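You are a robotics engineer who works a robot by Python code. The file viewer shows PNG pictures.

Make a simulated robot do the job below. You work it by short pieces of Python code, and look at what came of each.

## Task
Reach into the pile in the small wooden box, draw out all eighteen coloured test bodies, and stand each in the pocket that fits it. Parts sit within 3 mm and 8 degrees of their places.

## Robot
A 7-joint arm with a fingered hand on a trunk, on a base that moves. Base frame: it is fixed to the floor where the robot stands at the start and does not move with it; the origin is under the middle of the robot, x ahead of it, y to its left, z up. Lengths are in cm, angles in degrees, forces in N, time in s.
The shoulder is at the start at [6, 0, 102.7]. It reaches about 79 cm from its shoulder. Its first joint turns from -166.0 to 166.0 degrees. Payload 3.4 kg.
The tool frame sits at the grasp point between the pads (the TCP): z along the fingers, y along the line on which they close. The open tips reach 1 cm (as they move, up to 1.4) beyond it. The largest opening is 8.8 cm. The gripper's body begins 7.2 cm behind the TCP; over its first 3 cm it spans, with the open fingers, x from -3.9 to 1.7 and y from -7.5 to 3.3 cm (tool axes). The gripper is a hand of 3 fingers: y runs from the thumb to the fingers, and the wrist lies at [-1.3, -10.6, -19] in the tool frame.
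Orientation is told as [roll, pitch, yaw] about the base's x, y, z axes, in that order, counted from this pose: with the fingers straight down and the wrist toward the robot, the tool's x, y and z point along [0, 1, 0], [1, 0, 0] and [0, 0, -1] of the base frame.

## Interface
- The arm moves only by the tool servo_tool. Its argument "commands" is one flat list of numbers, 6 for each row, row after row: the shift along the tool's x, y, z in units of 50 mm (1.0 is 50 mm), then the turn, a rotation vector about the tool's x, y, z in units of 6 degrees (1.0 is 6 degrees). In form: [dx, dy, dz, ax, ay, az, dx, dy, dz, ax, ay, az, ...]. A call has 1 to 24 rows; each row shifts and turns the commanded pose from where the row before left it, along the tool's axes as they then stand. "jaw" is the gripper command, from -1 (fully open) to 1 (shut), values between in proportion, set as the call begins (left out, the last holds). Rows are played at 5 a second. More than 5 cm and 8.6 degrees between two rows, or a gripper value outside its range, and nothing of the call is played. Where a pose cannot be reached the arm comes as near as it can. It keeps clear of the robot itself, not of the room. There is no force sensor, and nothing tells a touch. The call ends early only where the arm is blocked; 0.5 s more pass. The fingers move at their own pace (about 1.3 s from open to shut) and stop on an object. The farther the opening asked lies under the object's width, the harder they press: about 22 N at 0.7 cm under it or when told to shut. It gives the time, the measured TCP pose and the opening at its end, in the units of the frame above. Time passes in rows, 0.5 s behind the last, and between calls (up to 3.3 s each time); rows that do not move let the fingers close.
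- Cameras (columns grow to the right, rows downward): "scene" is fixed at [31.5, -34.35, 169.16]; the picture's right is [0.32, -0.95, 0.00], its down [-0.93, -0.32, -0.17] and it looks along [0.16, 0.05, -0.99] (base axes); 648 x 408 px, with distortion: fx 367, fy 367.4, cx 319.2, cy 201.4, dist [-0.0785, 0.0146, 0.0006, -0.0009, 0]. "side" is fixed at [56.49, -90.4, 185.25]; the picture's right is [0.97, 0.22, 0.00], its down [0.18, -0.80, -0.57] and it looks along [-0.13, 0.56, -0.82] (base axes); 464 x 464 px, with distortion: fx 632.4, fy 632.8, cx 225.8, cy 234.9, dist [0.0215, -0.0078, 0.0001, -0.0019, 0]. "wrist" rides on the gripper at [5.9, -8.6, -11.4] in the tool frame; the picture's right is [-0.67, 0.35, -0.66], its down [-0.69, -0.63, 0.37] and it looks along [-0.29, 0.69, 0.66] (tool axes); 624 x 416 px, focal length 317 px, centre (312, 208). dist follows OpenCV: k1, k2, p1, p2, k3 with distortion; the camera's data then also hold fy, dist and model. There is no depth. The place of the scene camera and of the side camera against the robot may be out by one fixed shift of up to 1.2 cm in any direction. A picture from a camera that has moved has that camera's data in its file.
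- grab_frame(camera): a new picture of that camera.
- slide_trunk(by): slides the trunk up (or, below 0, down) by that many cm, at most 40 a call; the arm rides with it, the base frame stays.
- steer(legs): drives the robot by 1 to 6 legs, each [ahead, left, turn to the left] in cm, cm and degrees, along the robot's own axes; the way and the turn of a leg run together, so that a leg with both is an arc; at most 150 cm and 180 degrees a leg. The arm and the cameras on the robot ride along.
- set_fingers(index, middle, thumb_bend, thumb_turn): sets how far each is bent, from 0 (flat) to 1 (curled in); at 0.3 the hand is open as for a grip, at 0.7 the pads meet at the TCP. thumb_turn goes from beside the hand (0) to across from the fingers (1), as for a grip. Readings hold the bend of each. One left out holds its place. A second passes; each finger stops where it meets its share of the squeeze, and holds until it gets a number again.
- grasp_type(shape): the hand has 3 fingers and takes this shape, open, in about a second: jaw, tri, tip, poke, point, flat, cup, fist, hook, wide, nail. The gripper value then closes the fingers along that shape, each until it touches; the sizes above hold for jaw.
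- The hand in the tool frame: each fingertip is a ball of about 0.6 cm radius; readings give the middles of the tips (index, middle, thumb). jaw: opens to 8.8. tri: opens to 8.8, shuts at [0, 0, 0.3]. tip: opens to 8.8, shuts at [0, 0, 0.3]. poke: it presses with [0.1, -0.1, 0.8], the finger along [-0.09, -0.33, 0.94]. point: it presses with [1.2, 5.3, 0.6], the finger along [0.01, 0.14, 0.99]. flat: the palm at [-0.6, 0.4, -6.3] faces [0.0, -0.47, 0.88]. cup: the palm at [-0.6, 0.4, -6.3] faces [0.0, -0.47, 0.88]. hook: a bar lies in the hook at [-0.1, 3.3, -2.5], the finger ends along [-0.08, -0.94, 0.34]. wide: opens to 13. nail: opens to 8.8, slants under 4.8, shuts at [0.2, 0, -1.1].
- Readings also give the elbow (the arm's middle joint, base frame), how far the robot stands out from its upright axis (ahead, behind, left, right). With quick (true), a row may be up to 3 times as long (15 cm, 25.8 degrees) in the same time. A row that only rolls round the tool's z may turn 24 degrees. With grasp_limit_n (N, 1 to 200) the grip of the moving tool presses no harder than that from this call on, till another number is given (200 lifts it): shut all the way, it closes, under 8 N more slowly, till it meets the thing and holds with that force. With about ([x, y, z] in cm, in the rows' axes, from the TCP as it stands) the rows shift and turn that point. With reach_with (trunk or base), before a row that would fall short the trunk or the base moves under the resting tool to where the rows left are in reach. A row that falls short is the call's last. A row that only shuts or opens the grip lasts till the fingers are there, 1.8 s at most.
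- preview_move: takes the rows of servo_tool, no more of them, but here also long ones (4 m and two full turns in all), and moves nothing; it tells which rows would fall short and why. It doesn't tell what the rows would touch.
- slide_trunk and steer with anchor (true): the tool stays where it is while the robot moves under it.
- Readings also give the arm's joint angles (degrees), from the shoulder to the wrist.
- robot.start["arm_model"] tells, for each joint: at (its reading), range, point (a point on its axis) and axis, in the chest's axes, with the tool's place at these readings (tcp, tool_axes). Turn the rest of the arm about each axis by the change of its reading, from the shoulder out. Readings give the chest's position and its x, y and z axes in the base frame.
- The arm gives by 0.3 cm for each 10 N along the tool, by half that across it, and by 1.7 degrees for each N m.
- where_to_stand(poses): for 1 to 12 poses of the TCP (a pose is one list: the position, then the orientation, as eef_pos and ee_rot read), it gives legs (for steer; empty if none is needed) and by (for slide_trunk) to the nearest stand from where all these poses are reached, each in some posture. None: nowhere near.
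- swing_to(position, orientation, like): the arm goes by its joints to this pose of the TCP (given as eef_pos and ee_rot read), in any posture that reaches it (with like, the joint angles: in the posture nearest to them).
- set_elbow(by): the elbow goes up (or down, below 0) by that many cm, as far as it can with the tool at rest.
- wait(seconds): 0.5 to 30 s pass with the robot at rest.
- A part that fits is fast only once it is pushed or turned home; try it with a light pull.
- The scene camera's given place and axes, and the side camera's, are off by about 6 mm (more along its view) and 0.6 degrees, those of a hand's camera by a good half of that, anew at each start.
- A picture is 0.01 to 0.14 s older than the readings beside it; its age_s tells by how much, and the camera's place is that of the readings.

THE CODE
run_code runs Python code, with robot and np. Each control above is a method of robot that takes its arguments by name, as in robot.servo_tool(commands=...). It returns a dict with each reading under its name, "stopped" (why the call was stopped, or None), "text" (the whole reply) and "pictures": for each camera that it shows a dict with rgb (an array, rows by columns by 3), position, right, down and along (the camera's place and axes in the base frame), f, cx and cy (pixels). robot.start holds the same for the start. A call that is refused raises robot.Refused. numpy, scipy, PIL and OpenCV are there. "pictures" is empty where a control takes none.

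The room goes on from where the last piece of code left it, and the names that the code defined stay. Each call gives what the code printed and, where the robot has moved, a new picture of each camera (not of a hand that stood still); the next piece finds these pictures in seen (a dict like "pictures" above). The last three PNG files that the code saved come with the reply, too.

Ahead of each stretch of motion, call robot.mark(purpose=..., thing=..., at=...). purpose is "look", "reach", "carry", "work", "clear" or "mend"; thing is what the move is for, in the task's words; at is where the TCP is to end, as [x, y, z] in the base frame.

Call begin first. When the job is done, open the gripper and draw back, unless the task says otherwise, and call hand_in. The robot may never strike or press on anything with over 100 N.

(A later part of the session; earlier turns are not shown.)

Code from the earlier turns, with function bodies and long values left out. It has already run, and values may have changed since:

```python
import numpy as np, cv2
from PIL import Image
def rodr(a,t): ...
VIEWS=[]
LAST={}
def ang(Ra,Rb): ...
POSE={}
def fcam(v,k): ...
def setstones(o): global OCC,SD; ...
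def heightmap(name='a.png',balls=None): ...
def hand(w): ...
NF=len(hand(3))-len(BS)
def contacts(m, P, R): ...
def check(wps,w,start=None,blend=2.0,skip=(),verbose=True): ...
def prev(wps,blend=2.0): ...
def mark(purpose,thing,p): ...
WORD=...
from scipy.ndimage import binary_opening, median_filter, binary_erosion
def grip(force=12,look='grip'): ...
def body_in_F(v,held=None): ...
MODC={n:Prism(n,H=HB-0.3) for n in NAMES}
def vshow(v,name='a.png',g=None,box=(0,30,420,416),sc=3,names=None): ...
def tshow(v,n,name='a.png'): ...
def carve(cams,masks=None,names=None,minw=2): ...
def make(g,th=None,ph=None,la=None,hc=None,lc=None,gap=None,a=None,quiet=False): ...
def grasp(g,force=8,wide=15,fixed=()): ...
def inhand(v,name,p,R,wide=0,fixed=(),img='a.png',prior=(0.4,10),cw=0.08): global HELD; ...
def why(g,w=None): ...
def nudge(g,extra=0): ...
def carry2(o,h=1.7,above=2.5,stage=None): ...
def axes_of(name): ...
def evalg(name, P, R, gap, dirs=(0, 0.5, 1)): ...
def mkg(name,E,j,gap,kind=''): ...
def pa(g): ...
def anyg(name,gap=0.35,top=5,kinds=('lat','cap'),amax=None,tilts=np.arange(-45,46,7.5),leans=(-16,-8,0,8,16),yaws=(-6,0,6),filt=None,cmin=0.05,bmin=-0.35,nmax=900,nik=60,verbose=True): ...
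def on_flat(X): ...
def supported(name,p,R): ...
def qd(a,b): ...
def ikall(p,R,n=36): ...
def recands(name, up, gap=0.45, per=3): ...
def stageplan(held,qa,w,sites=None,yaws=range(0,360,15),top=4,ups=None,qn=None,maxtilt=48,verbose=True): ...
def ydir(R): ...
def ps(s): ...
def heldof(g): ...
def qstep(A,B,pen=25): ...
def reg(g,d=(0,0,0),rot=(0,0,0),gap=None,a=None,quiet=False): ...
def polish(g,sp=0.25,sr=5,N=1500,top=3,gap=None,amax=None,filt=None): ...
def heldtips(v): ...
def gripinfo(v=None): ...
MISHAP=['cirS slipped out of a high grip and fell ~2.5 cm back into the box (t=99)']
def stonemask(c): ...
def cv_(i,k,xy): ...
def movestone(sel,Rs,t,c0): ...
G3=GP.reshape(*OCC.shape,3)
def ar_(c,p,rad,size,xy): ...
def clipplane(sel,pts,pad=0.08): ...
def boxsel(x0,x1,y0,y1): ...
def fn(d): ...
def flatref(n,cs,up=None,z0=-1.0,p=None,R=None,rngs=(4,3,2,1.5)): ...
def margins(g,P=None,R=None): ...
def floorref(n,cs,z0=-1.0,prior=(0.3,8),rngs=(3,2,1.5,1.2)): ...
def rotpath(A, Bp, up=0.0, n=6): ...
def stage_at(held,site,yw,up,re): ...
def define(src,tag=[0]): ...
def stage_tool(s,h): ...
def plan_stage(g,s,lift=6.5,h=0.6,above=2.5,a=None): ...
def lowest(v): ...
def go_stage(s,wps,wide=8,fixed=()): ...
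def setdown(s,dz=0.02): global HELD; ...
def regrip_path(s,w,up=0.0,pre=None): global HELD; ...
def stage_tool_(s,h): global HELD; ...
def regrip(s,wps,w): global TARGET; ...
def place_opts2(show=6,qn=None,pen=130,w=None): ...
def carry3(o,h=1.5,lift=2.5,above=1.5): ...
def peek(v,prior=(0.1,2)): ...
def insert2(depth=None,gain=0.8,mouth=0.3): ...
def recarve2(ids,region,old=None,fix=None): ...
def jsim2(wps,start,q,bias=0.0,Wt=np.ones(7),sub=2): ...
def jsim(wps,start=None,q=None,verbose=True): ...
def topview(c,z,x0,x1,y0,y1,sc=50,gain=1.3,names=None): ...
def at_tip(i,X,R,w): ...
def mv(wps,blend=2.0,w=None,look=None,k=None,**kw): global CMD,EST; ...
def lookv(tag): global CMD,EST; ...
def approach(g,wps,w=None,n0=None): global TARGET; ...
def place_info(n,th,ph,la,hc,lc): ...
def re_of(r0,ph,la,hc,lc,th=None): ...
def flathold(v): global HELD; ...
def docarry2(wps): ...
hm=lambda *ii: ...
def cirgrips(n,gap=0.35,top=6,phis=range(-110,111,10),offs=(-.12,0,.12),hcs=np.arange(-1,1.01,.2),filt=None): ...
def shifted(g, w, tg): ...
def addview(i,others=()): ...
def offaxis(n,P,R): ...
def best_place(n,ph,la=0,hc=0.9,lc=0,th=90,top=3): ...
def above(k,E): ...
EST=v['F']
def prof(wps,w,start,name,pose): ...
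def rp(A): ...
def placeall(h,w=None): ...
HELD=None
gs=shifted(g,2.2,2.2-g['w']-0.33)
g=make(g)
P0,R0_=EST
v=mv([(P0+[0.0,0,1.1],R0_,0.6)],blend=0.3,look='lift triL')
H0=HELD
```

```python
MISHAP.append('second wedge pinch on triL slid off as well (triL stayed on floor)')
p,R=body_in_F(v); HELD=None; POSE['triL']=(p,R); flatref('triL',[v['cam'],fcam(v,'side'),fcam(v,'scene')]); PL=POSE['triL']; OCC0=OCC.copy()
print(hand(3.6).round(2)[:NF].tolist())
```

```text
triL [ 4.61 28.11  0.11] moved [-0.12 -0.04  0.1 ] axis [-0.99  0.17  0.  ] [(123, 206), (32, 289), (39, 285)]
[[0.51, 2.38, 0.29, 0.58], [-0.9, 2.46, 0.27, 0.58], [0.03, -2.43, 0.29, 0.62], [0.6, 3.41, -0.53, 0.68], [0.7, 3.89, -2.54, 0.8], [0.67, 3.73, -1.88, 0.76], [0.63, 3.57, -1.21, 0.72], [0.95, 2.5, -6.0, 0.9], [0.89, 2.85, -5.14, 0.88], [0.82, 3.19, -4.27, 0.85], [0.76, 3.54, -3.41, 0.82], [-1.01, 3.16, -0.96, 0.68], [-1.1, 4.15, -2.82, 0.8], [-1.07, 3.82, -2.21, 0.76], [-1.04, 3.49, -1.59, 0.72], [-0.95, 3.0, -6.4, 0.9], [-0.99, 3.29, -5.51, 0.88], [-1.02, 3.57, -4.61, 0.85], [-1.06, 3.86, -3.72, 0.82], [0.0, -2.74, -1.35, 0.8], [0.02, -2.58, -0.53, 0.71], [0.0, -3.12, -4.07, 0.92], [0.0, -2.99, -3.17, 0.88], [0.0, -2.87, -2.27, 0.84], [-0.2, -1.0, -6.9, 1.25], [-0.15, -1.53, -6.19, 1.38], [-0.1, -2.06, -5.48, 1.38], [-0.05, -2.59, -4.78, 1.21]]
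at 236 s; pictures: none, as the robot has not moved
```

```python
o=OCC0&~boxsel(-0.3,3.2,26.9,31.0); setstones(o)
for dx,dy,dyaw in [(-0.7,0,0),(-1.3,0.2,0),(-2,0.3,0),(-2.6,0.4,0),(-1.0,0.2,-35),(-1.0,0.0,40),(-1.2,0,-80)]:
    POSE['triL']=(PL[0]+[dx,dy,0],rodr([0,0,1],np.radians(dyaw))@PL[1]); print('##',dx,dy,dyaw); anyg('triL',kinds=('cap',),amax=18,top=3,gap=0.3)
POSE['triL']=PL; setstones(OCC0)
```

```text
## -0.7 0 0
triL cap s1.31 P [ 3.78 27.71  1.46] w3.28 ang [8, 8, 8] 15 clr [0.48 3.8  0.57 0.15] ydir168 tilt15 lean-8 axis [-0.    0.99 -0.14] [5, 58, 29, 70, 1, 77, -158]
triL cap s1.25 P [ 3.77 27.67  1.24] w3.28 ang [8, 8, 8] 11 clr [0.52 3.8  0.38 0.14] ydir167 tilt22 lean-7 axis [-0.    0.99 -0.14] [16, 61, 42, 74, -5, 74, -159]
triL cap s1.23 P [ 3.78 27.74  1.48] w3.28 ang [8, 8, 8] 17 clr [0.43 3.8  0.65 0.16] ydir169 tilt7 lean-8 axis [-0.    0.99 -0.14] [-7, 57, 15, 65, 7, 82, -156]
## -1.3 0.2 0
triL cap s1.32 P [ 3.18 27.91  1.46] w3.28 ang [8, 8, 8] 15 clr [1.08 3.8  0.51 0.15] ydir168 tilt15 lean-8 axis [-0.    0.99 -0.14] [5, 57, 29, 72, 1, 76, -157]
triL cap s1.26 P [ 3.17 27.87  1.24] w3.28 ang [8, 8, 8] 11 clr [0.87 3.8  0.27 0.14] ydir167 tilt22 lean-7 axis [-0.    0.99 -0.14] [16, 60, 42, 76, -5, 73, -158]
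triL cap s1.24 P [ 3.18 27.94  1.48] w3.28 ang [8, 8, 8] 17 clr [1.03 3.8  0.57 0.16] ydir169 tilt7 lean-8 axis [-0.    0.99 -0.14] [-7, 56, 15, 68, 7, 81, -156]
## -2 0.3 0
triL cap s1.35 P [ 2.64 28.72  0.71] w3.28 ang [8, 8, 8] 11 clr [0.46 3.8  0.21 0.14] ydir-11 tilt-7 lean8 axis [ 0.   -0.99 -0.14] [-17, 30, 14, 125, 60, -32, -27]
triL cap s1.34 P [ 2.6  28.44  0.71] w3.28 ang [8, 8, 8] 8 clr [0.49 3.8  0.45 0.11] ydir-12 tilt-15 lean8 axis [ 0.   -0.99 -0.14] [-11, 30, 17, 128, 43, -32, -9]
triL cap s1.34 P [ 2.61 28.51  0.9 ] w3.28 ang [8, 8, 8] 14 clr [0.55 3.8  0.32 0.12] ydir-10 tilt-0 lean8 axis [ 0.   -0.99 -0.14] [-22, 31, 12, 122, 74, -35, -42]
## -2.6 0.4 0
triL cap s1.34 P [ 2.   28.57  0.71] w3.28 ang [8, 8, 8] 8 clr [0.46 3.8  0.39 0.11] ydir-11 tilt-7 lean8 axis [ 0.   -0.99 -0.14] [-16, 30, 15, 126, 60, -33, -26]
triL cap s1.34 P [ 2.   28.54  0.71] w3.28 ang [8, 8, 8] 8 clr [0.49 3.8  0.38 0.11] ydir-12 tilt-15 lean8 axis [ 0.   -0.99 -0.14] [-11, 30, 17, 129, 43, -32, -9]
triL cap s1.33 P [ 2.01 28.61  0.9 ] w3.28 ang [8, 8, 8] 14 clr [0.64 3.8  0.35 0.12] ydir-10 tilt-0 lean8 axis [ 0.   -0.99 -0.14] [-22, 30, 12, 123, 74, -35, -42]
## -1.0 0.2 -35
triL cap s1.36 P [ 3.27 28.05  1.46] w3.28 ang [8, 8, 8] 15 clr [1.13 3.8  0.15 0.15] ydir133 tilt15 lean-8 axis [-0.    0.99 -0.14] [-4, 44, 9, 90, 31, 57, -147]
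triL cap s1.29 P [ 3.29 28.08  1.48] w3.28 ang [8, 8, 8] 17 clr [1.2  3.8  0.17 0.16] ydir134 tilt7 lean-8 axis [ 0.    0.99 -0.14] [-8, 47, 7, 82, 26, 64, -138]
triL cap s1.28 P [ 3.25 28.03  1.44] w3.28 ang [8, 8, 8] 20 clr [1.07 3.8  0.12 0.19] ydir132 tilt22 lean-7 axis [ 0.    0.99 -0.14] [0, 41, 11, 96, 38, 51, -159]
## -1.0 0.0 40
triL cap s0.60 P [ 3.52 28.12  1.71] w3.33 ang [10, 10, 10] 19 clr [ 0.5   2.11 -0.05  0.13] ydir-151 tilt-29 lean-10 axis [ 0.1   0.98 -0.14] [-33, 63, 2, 58, -22, 92, -156]
triL cap s0.58 P [ 3.75 27.75  1.48] w3.28 ang [8, 8, 8] 17 clr [ 0.4   1.8  -0.23  0.16] ydir-151 tilt7 lean-8 axis [-0.    0.99 -0.14] [-33, 63, -25, 57, 21, 94, 160]
triL cap s0.55 P [ 3.39 28.29  1.5 ] w3.41 ang [16, 16, 11] 17 clr [ 0.66  1.8  -0.38  0.19] ydir-143 tilt-22 lean-15 axis [-0.    0.96 -0.28] [-22, 55, 18, 73, -33, 82, -157]
## -1.2 0 -80
triL cap s1.45 P [ 2.99 28.17  1.46] w3.28 ang [8, 8, 8] 15 clr [1.13 3.8  0.39 0.15] ydir88 tilt15 lean-8 axis [ 0.    0.99 -0.14] [-3, 33, 13, 109, 47, 26, -123]
triL cap s1.45 P [ 3.06 28.09  0.7 ] w3.28 ang [8, 8, 8] 10 clr [0.44 2.96 0.45 0.15] ydir90 tilt0 lean8 axis [-0.    0.99  0.14] [5, 45, 12, 96, 51, 50, -124]
triL cap s1.44 P [ 3.02 28.09  0.68] w3.28 ang [8, 8, 8] 8 clr [0.43 2.84 0.51 0.16] ydir91 tilt7 lean8 axis [0.   0.99 0.14] [6, 41, 13, 103, 59, 43, -136]
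at 236 s; pictures: none, as the robot has not moved
```

```python
c=v['cam']; ims=[topview(VIEWS[i]['cam'],0.7,-3,8,23,34,sc=45,gain=1.6) for i in (81,92,96,98)]
Image.fromarray(np.vstack([np.hstack(ims[:2]),np.hstack(ims[2:])])).save('a.png')
```

```text
at 236 s; pictures: a.png
```

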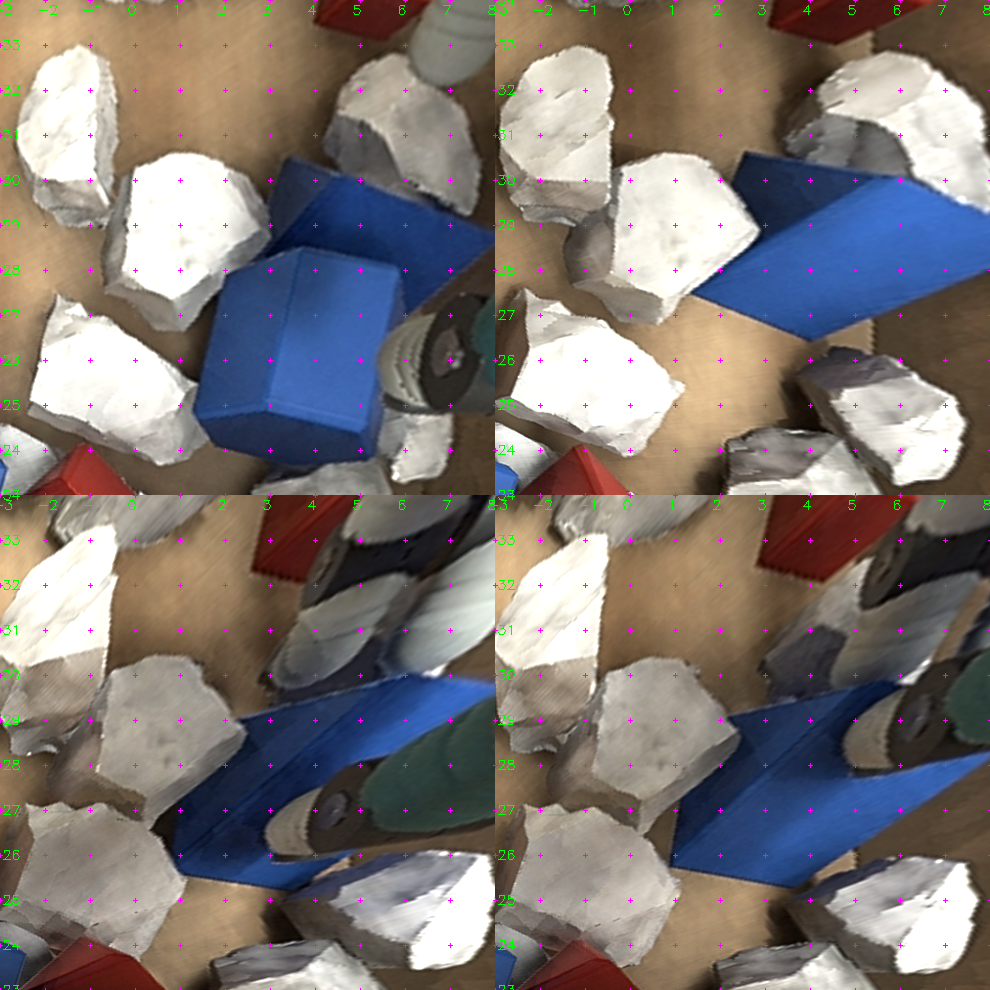

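```python
gd=make(g,0,72,0,0.5,-1.15,gap=0.3,a=(0,0,1)); why(gd,2.0); print(ang(gd['R'],EST[1]))
ax=PL[1][:,2]*np.sign(-PL[1][0,2]); ax[2]=0; ax=ax+[0,0.04,0]; ax/=np.linalg.norm(ax); print(ax)
wps=[(gd['P'],gd['R'],0.5),(gd['P']+ax*2.7,gd['R'],1.0),(gd['P']+ax*1.15,gd['R'],1.0)]; check(wps,1.4,skip=['triL'],blend=0.1); jsim(wps)
```

```text
G [ 0.   72.    0.    0.5  -1.15] w1.35 ang [30. 30. 30.] axial [ 1.08 -0.25  0.62] margin +x-x+z-z [0.8 0.8 0.8 0.8] clr [ 1.49  3.8  -0.11] dz0.44 tips z [1.07 1.53 1.2 ]
   static 1.49 back 0.0 sphere 0 [ 3.81 29.86  1.07];   bodies 3.80 back 0.0 sphere 68 [-2.41 18.55 19.96];   self 0.17 back 0.0 sphere 0 [ 3.81 29.86  1.07];   stones -0.15 back 0.0 sphere 1 [ 5.14 29.71  1.53]; a [0. 0. 1.]
9.78492830845777
[-0.98  0.2   0.  ]
{'static': '1.49@14/35 s0', 'bodies': '3.80@0/35 s68', 'stones': '-0.35@24/35 s0'}
jsim step 9 travel [12, 21, 16, 15, 18, 24, 22] end [39, 50, 59, 117, -48, 10, -41] margin 24 |q6|min 4 arm clr 2.0 elbow [-20.  -0.  39.]
at 236 s; pictures: none, as the robot has not moved
```

```python
gd=make(g,0,70,0,0.85,-1.15,gap=0.28,a=(0,0,1)); why(gd,1.9)
mark('mend',WORD['triL'],gd['P']+ax*1.15)
v=mv([(gd['P'],gd['R'],0.5)],blend=0.1,w=1.9,look='at triL'); print(LAST['fingertips'],'off',gd['R'].T@(EST[0]-gd['P']))
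if np.linalg.norm(EST[0]-gd['P'])<0.3:
    grip(3,look=None); P0,R0_=EST
    v=mv([(P0+ax*2.7,R0_,0.9)],blend=0.1,look='dragged triL'); POSE['triL']=(PL[0]+ax*2.7,PL[1]); flatref('triL',[v['cam'],fcam(v,'side'),fcam(v,'scene')]); tshow(v,'triL')
```

```text
G [ 0.   70.    0.    0.85 -1.15] w1.35 ang [30. 30. 30.] axial [1.42 0.11 0.97] margin +x-x+z-z [0.4 0.8 0.8 0.8] clr [1.47 3.8  0.  ] dz0.08 tips z [1.05 1.55 1.2 ]
   static 1.47 back 0.0 sphere 0 [ 3.46 29.87  1.05];   bodies 3.80 back 0.0 sphere 68 [-3.39 18.72 19.78];   self 0.11 back 0.0 sphere 0 [ 3.46 29.87  1.05];   stones 0.00 back 0.0 sphere 1 [ 4.77 29.72  1.55]; a [0. 0. 1.]
rows 2 t 236.8 at [ 3.57 28.47  1.35] err [-0.01  0.18 -0.15] deg 0.50 w 2.08 q [37, 49, 56, 116, -43, 7, -47]
loc n=111/159 F [ 3.55 28.33  1.48] vs reading [ 0.04 -0.05  0.03] sd [0.02 0.02 0.01]
view 99 true-est [-0.03  0.05 -0.02] true-CMD [-0.    0.09 -0.01]
[[0.56, 1.62, 0.28], [-1.01, 1.47, 0.24], [0.02, -1.72, 0.2]] off [0.04 0.04 0.  ]
grip t 237.8 w 1.2 [[0.47, 1.07, 0.32], [-1.08, 0.78, 0.3], [-0.01, -1.45, 0.16]] [0.65, 0.68, 0.62, 1.0]
rows 3 t 239.1 at [ 1.01 28.85  1.51] err [ 0.1  -0.03  0.03] deg 0.37 w 1.04 q [36, 43, 54, 122, -41, 2, -44]
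loc n=77/116 F [ 1.   28.92  1.52] vs reading [ 0.01  0.04 -0.03] sd [0.02 0.02 0.02]
view 100 true-est [0.1  0.03 0.04] true-CMD [0.1  0.07 0.03]
triL [ 2.14 28.64  0.11] moved [ 0.17 -0.02  0.  ] axis [-0.99  0.14 -0.  ] [(72, 206), (141, 289), (39, 285)]
tips [[0.47, 1.07, 0.32], [-0.89, 0.95, 0.23], [-0.11, -1.41, 0.29]]
at 239 s; pictures: scene, wrist, side, a.png
```

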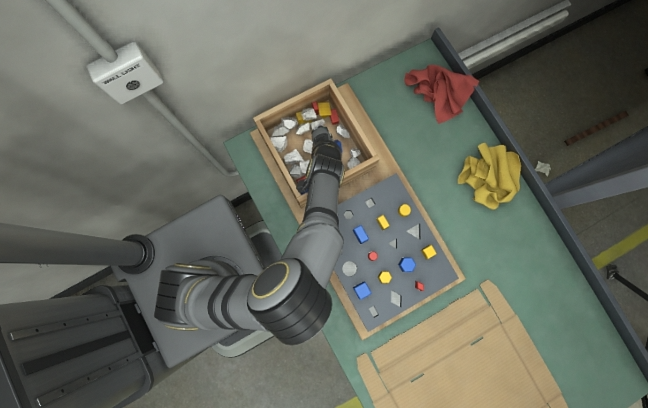

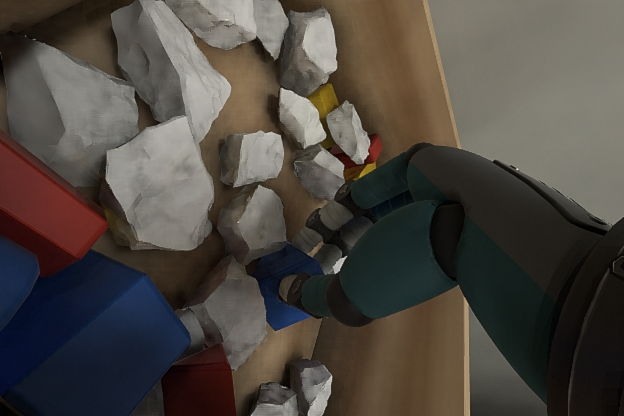

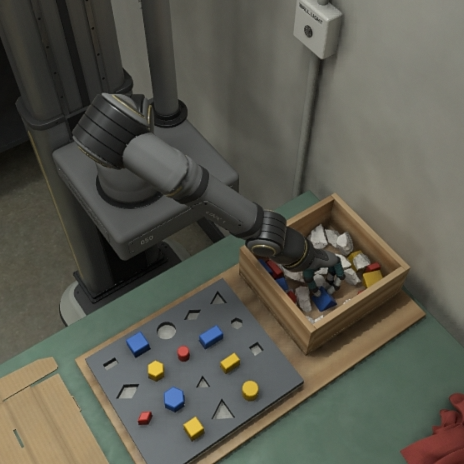

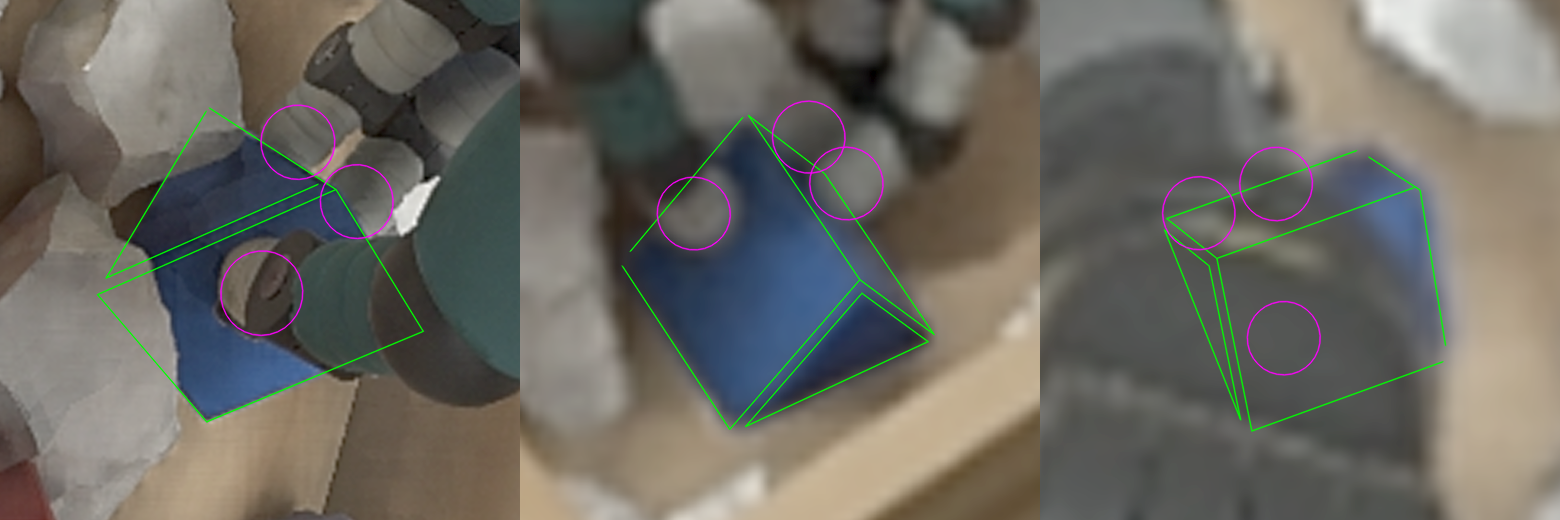

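```python
P0,R0_=EST; p0=POSE['triL']; d1=np.array([-0.95,0.3,0])*0.92; d2=d1+np.array([1.36,-0.3,0])
wps=[(P0+d1,R0_,0.9),(P0+d2,R0_,0.7)]; check(wps,1.3,skip=['triL'],blend=0.02)
mv(wps[:1],blend=0.02); v=mv(wps[1:],blend=0.02,look='dragged triL'); POSE['triL']=(p0[0]+d2,p0[1]); flatref('triL',[v['cam'],fcam(v,'side'),fcam(v,'scene')]); tshow(v,'triL')
```

```text
{'static': '1.49@0/20 s0', 'bodies': '3.80@0/20 s68', 'stones': '-0.44@16/20 s0'}
rows 2 t 240.0 at [ 0.28 29.13  1.49] err [ 0.15 -0.07 -0.03] deg 0.20 w 1.11 q [35, 41, 54, 124, -41, 0, -44]
rows 2 t 240.9 at [ 1.42 28.88  1.49] err [-0.07 -0.01 -0.03] deg 0.09 w 1.11 q [36, 44, 54, 121, -42, 3, -45]
loc n=77/115 F [ 1.33 28.91  1.51] vs reading [-0.03  0.08 -0.03] sd [0.02 0.02 0.01]
view 101 true-est [-0.16  0.02 -0.01] true-CMD [-0.09  0.07  0.02]
triL [ 2.36 28.62  0.11] moved [-0.26  0.01  0.  ] axis [-0.99  0.16 -0.  ] [(90, 206), (135, 289), (38, 285)]
tips [[0.47, 1.07, 0.32], [-0.89, 0.95, 0.23], [-0.05, -1.37, 0.12]]
at 241 s; pictures: scene, wrist, side, a.png
```

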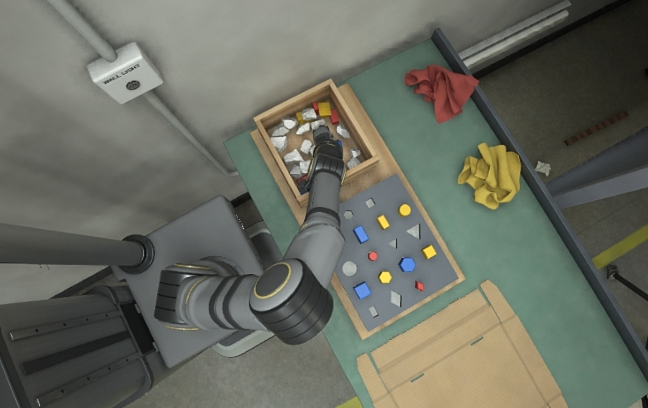

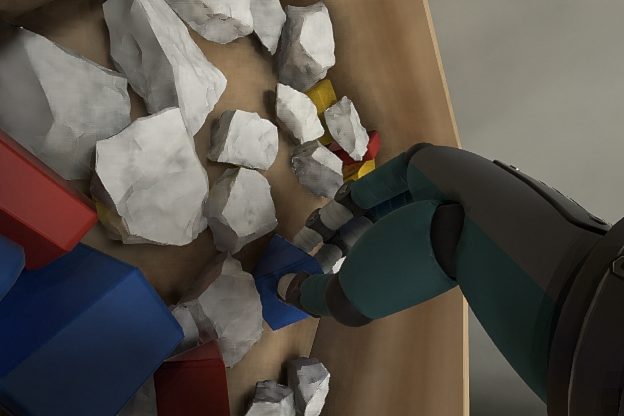

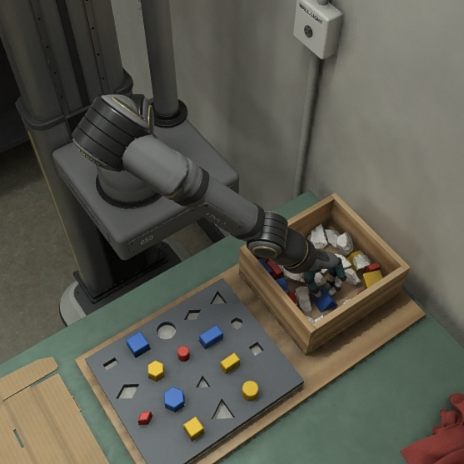

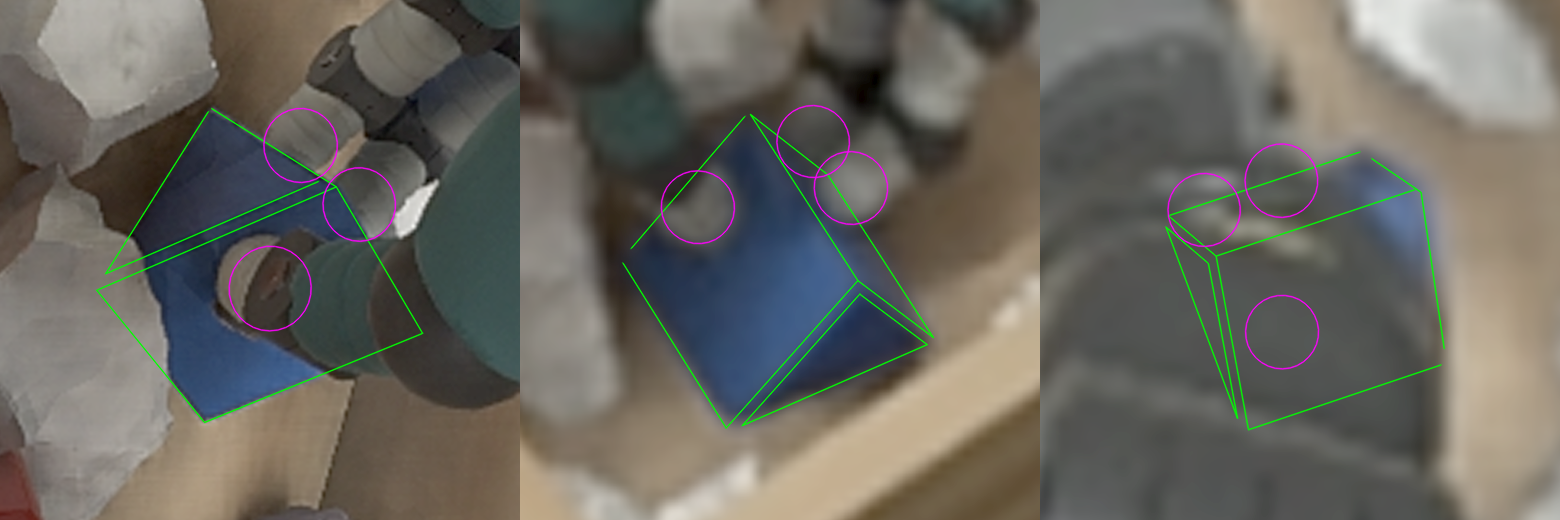

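```python
ims=[topview(c,0.7,-7,6,23,36,sc=40,gain=1.5) for c in (v['cam'],fcam(v,'side'),fcam(v,'scene'))]
Image.fromarray(np.hstack(ims)).save('a.png')
new=carve([v['cam'],fcam(v,'side'),fcam(v,'scene')],hm(101)+[None,None],minw=2)
reg_=boxsel(-4.3,3.3,26.9,35.0)&(G3[...,2]<1.3); setstones(binary_opening((OCC0&~boxsel(-3.2,3.3,27.4,33.6)&~boxsel(0.3,3.3,26.8,28))|(new&reg_),np.ones((3,3,3)))); heightmap('b.png')
```

```text
at 241 s; pictures: a.png, b.png
```

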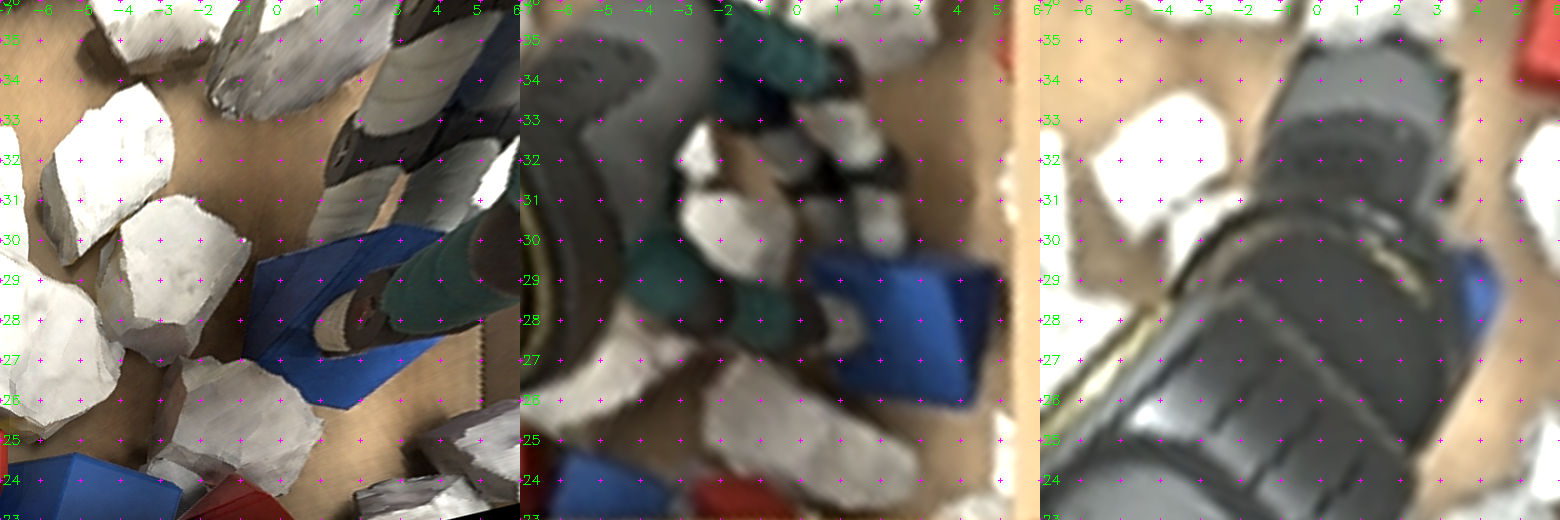

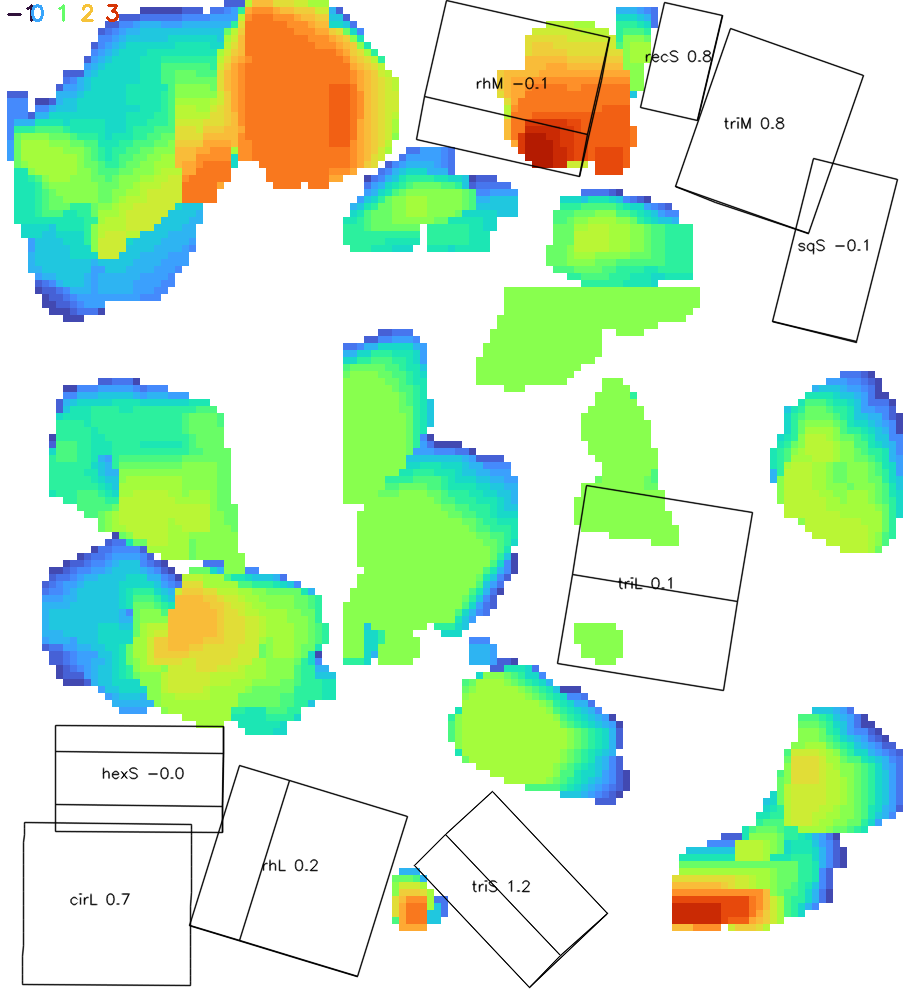

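```python
o=OCC&~boxsel(-0.45,3.5,26.95,35.0)&~boxsel(-1.6,0,32.3,35)&~(boxsel(-4.3,0,27,31.2)&(G3[...,2]>0.85)); setstones(binary_opening(o,np.ones((3,3,3))))
A=anyg('triL',kinds=('cap',),amax=14,top=4,gap=0.3,filt=lambda P,R:R[:,0,1]>0)
def edged(g,P=None,R=None):
    n=g['name']; m=MODC[n]; p,Rb=POSE[n]; P=g['P'] if P is None else P; R=g['R'] if R is None else R; C=contacts(m,((P-p)@Rb)[None],(Rb.T@R)[None])[3][0]
    e=(m.h[:m.n]-C[:,:2]@m.N[:m.n,:2].T).min(1) if m.kind!='cir' else m.h[0]-np.hypot(C[:,0],C[:,1]); print('edge dist',e); return e
G1=gopt(A[0],sp=0.25,sr=6,N=800,gaps=((0.35,0.35),),mg=0.5,a0=10,offw=0.2); [edged(h) for h in G1]
```

```text
triL cap s1.24 P [ 2.38 28.64  1.32] w3.23 ang [0, 0, 0] 12 clr [0.52 3.8  0.21 0.09] ydir-9 tilt-15 lean0 axis [ 0. -1. -0.] [-9, 28, 16, 125, 53, -19, -21]
triL cap s1.21 P [ 2.38 28.6   1.32] w3.23 ang [0, 0, 0] 14 clr [0.57 3.8  0.22 0.09] ydir-9 tilt-22 lean0 axis [ 0. -1.  0.] [-3, 28, 18, 128, 24, -19, 8]
triL cap s1.18 P [ 2.37 28.56  1.32] w3.23 ang [0, 0, 0] 14 clr [0.4  3.8  0.23 0.09] ydir-9 tilt-30 lean0 axis [ 0. -1.  0.] [-53, 35, -37, 130, 149, 31, -95]
triL cap s1.17 P [ 2.44 28.93  1.31] w3.28 ang [6, 6, 6] 15 clr [0.41 3.8  0.12 0.14] ydir-15 tilt-7 lean-1 axis [-0.1  -0.99 -0.  ] [-19, 29, 11, 120, 88, -25, -49]
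(0.35, 0.35) triL cap s1.23 P [ 2.37 28.62  0.71] w3.23 ang [2, 2, 2] 10 clr [ 0.57  3.8  -0.01  0.15] ydir-9 tilt-12 lean2 axis [ 0.02 -1.   -0.03] [-11, 29, 15, 125, 54, -22, -22]
(0.35, 0.35) triL cap s1.23 P [ 2.36 28.6   0.56] w3.25 ang [5, 5, 5] 9 clr [ 0.48  3.8  -0.12  0.16] ydir-11 tilt-16 lean5 axis [-0.   -1.   -0.08] [-10, 30, 17, 127, 43, -27, -10]
(0.35, 0.35) triL cap s1.23 P [ 2.37 28.61  0.61] w3.24 ang [2, 2, 2] 7 clr [ 0.58  3.8  -0.02  0.15] ydir-9 tilt-11 lean2 axis [ 0.01 -1.   -0.04] [-12, 29, 15, 125, 58, -23, -26]
edge dist [0.36 0.31 0.94]
edge dist [0.44 0.31 1.  ]
edge dist [0.45 0.32 0.98]
at 241 s; pictures: none, as the robot has not moved
```

```python
g=G1[2]; W=3.95; A_=EST; top=g['P']+[0,0,2.9]
wps=[(A_[0]+[0,0,1.2],A_[1],0.8)]+[(P_,R_,1.0) for P_,R_,*_ in rotpath((A_[0]+[0,0,1.2],A_[1]),(top,g['R']),0.8)]+[(g['P']+[0,0,1.6],g['R'],1.0)]
check(wps,W,blend=0.5); jsim(wps+[(g['P'],g['R'],1.0)]); prof(wps+[(g['P'],g['R'],1.0)],W,EST,'triL',POSE['triL']); prev(wps)
```

```text
{'static': '0.46@64/80 s12', 'bodies': '0.18@77/80 s2', 'stones': '0.18@0/80 s2'}
jsim step 13 travel [62, 29, 56, 10, 138, 26, 49] end [-20, 28, 7, 125, 56, -20, -21] margin 19 |q6|min 1 arm clr 2.0 elbow [-24.  16.  45.]
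self [1.0, 1.35, 1.63, 1.68, 1.69, 1.66, 1.6, 1.51, 1.4, 1.25, 1.1, 0.92, 0.77, 0.62, 0.48, 0.18, 0.18, 0.19]
static [1.5, 2.2, 2.8, 3.1, 3.2, 2.6, 2.1, 1.6, 1.2, 0.9, 0.7, 0.5, 0.5, 0.5, 0.6, 0.6, 0.6, 0.6]
others [2.3, 2.6, 2.8, 2.8, 3.8, 3.8, 3.8, 3.8, 3.8, 3.8, 3.8, 3.8, 3.8, 3.8, 3.8, 3.8, 3.8, 3.8]
every row is in reach
at 241 s; pictures: scene, wrist, side
```

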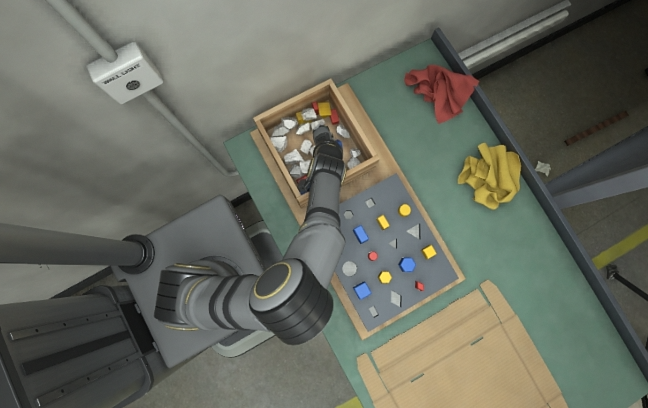

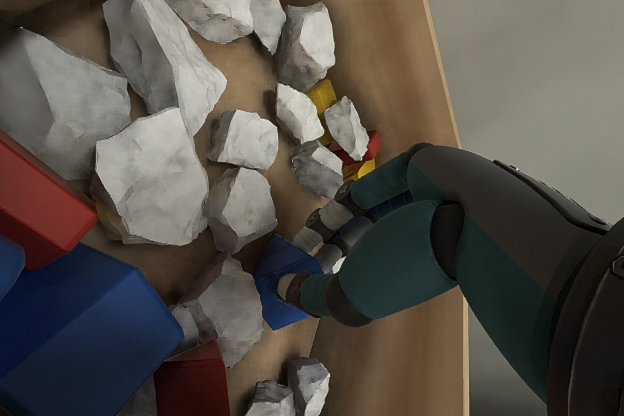

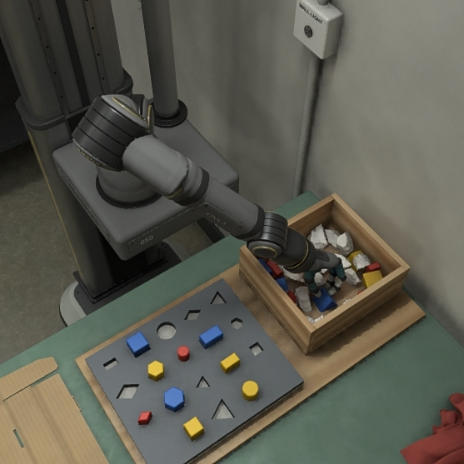

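```python
top=g['P']+[-0.1,0,2.9]; mid=top+[-0.9,0.1,0.5]
wps=[(A_[0]+[0,0,1.2],A_[1],0.8)]+[(P_,R_,1.0) for P_,R_,*_ in rotpath((A_[0]+[0,0,1.2],A_[1]),(mid,g['R']),0.7)][:-1]+[(top,g['R'],1.0)]
prof(wps,W,EST,'triL',POSE['triL']); jsim(wps)
mark('reach',WORD['triL'],g['P']); v=mv(wps,blend=0.5,w=W,look='pre triL'); w102=v['cam']; flatref('triL',[w102,fcam(v,'side'),fcam(v,'scene')]); vshow(v,g=g,box=(0,0,460,416),sc=2.9)
```

```text
self [1.0, 1.33, 1.62, 1.69, 1.72, 1.72, 1.73, 1.72, 1.71, 1.6, 1.47, 1.32, 1.18, 1.01, 0.83, 0.59]
static [1.5, 2.1, 2.8, 3.0, 3.2, 3.0, 2.6, 2.2, 1.9, 1.6, 1.5, 1.3, 1.3, 1.2, 0.9, 0.7]
others [2.3, 2.6, 2.8, 2.8, 2.8, 3.8, 3.8, 3.8, 3.8, 3.8, 3.8, 3.8, 3.8, 3.8, 3.8, 3.8]
jsim step 22 travel [72, 27, 66, 12, 144, 21, 57] end [-32, 23, -6, 126, 65, -14, -28] margin 18 |q6|min 1 arm clr 2.0 elbow [-27.  18.  46.]
rows 15 t 244.6 at [ 2.49 28.74  3.53] err [0.23 0.13 0.02] deg 0.12 w 3.74 q [-26, 23, 0, 125, 67, -16, -31]
loc n=165/179 F [ 2.42 28.86  3.46] vs reading [ 0.01  0.1  -0.05] sd [0.02 0.02 0.01]
view 102 true-est [ 0.15  0.25 -0.06] true-CMD [ 0.12  0.28 -0.05]
triL [ 2.62 28.62  0.11] moved [ 0.26 -0.    0.  ] axis [-0.99  0.15  0.  ] [(159, 293), (107, 289), (36, 285)]
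at 245 s; pictures: scene, wrist, side, a.png
```

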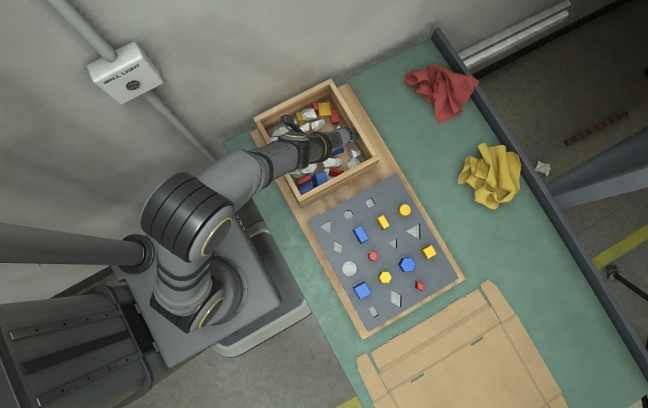

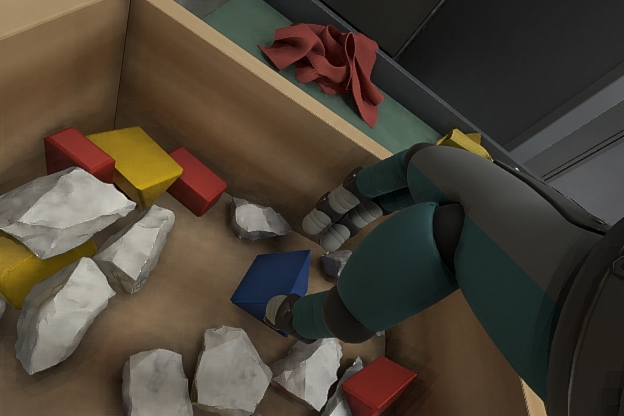

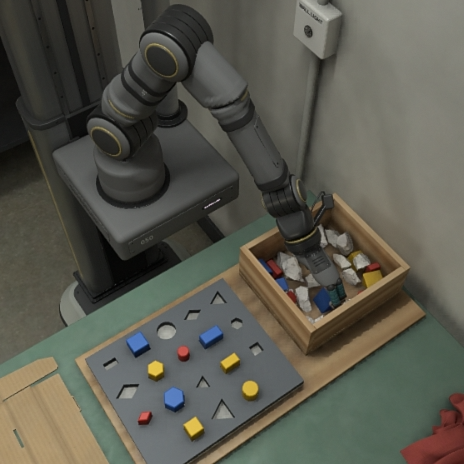

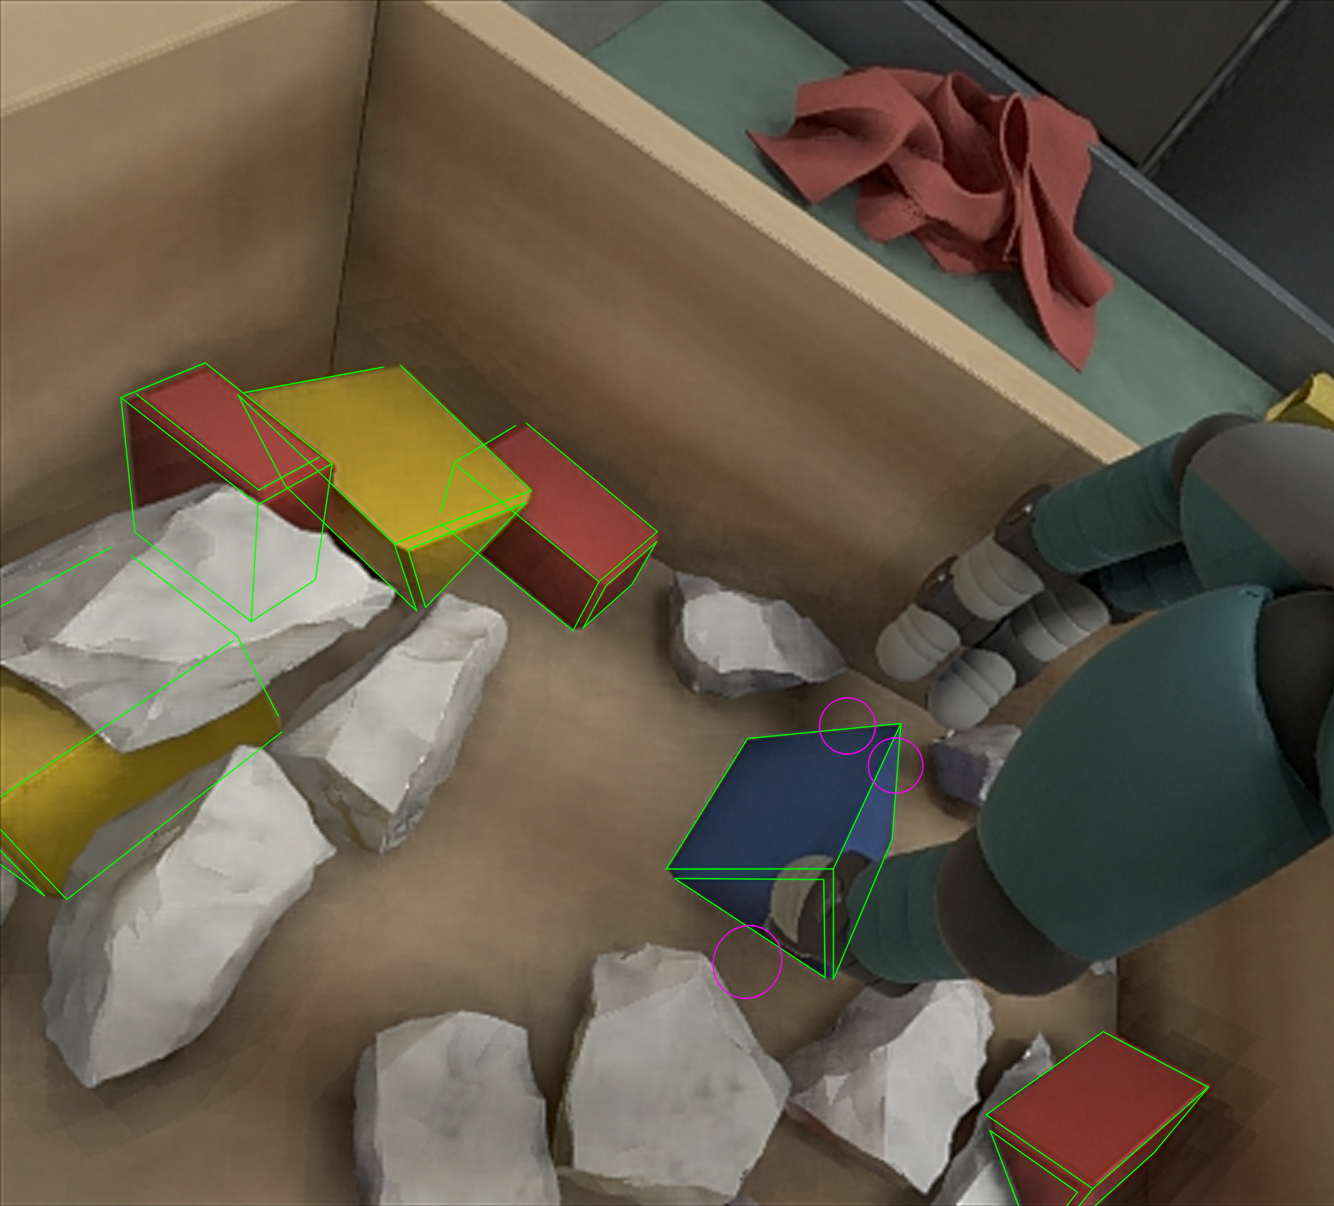

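```python
g=reg(g,rot=(-2.5,0,0)); 
if g['R'][2,1]>0: g=reg(g,rot=(5,0,0))
edged(g); gs=shifted(g,3.85,3.85-g['w']-0.27); gs['a']=np.array([0,0,1.]); why(gs,3.85)
```

```text
triL cap s1.44 P [ 2.62 28.61  0.61] w3.25 ang [5, 5, 5] 5 clr [0.44 3.8  0.15 0.13] ydir-9 tilt-11 lean4 axis [ 0.01 -1.   -0.08] [-12, 29, 15, 125, 58, -23, -26]
triL cap s0.87 P [ 2.64 28.61  0.61] w3.23 ang [1, 1, 1] 1 clr [0.15 3.8  0.14 0.14] ydir-8 tilt-11 lean-0 axis [ 0.01 -1.    0.01] [-12, 29, 15, 125, 58, -23, -26]
edge dist [0.48 0.38 0.95]
   static 0.21 back 0.0 sphere 12 [ 6.54 26.39  3.14];   bodies 3.80 back 0.0 sphere 68 [-8.45 25.19 19.07];   self 0.08 back 0.6 sphere 0 [ 5.13 28.81  1.01];   stones 0.15 back 0.0 sphere 3 [ 6.12 28.59  1.23]; a [0. 0. 1.]
at 245 s; pictures: none, as the robot has not moved
```

```python
g=reg(g,rot=(-4.5,0,0),d=(0,0,0.05)); edged(g); gs=shifted(g,3.85,3.85-g['w']-0.28); gs['a']=np.array([0,0,1.]); why(gs,3.85)
wps=[(gs['P']+[0,0,2.0],gs['R'],1.0),(gs['P'],gs['R'],1.0)]; check(wps,3.85,skip=['triL'],blend=0.5)
v=mv(wps,blend=0.5,look='at triL'); print('off plan',gs['R'].T@(EST[0]-gs['P'])); flatref('triL',[v['cam'],w102]); tshow(v,'triL'); edged(g,*EST)
```

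```text
triL cap s1.44 P [ 2.62 28.62  0.57] w3.25 ang [4, 4, 4] 4 clr [0.41 3.8  0.15 0.13] ydir-9 tilt-11 lean4 axis [ 0.01 -1.   -0.07] [-12, 29, 15, 125, 58, -23, -26]
edge dist [0.44 0.3  1.02]
   static 0.45 back 0.0 sphere 12 [ 6.3  26.37  3.41];   bodies 3.80 back 0.0 sphere 68 [-9.88 25.58 18.16];   self 0.09 back 0.6 sphere 0 [ 5.14 28.78  1.15];   stones 0.16 back 0.0 sphere 20 [-0.07 28.96  0.9 ]; a [0. 0. 1.]
{'static': '0.45@9/20 s12', 'bodies': '3.80@0/20 s68', 'stones': '0.16@19/20 s20'}
rows 4 t 245.8 at [ 2.78 28.67  0.54] err [ 0.18  0.05 -0.02] deg 0.34 w 3.74 q [-22, 29, 5, 125, 52, -22, -17]
loc n=138/157 F [ 2.57 28.67  0.62] vs reading [-0.11  0.07 -0.02] sd [0.02 0.02 0.01]
view 103 true-est [-0.03  0.05  0.06] true-CMD [0.01 0.14 0.04]
off plan [ 0.05 -0.03 -0.05]
triL [ 2.62 28.61  0.11] moved [ 0.   -0.01 -0.  ] axis [-0.99  0.15  0.  ] [(140, 293), (153, 293)]
tips [[0.47, 2.45, 0.39], [-0.95, 2.49, 0.45], [0.04, -2.63, 0.26]]
edge dist [0.36 0.31 0.95]
at 246 s; pictures: scene, wrist, side, a.png
```

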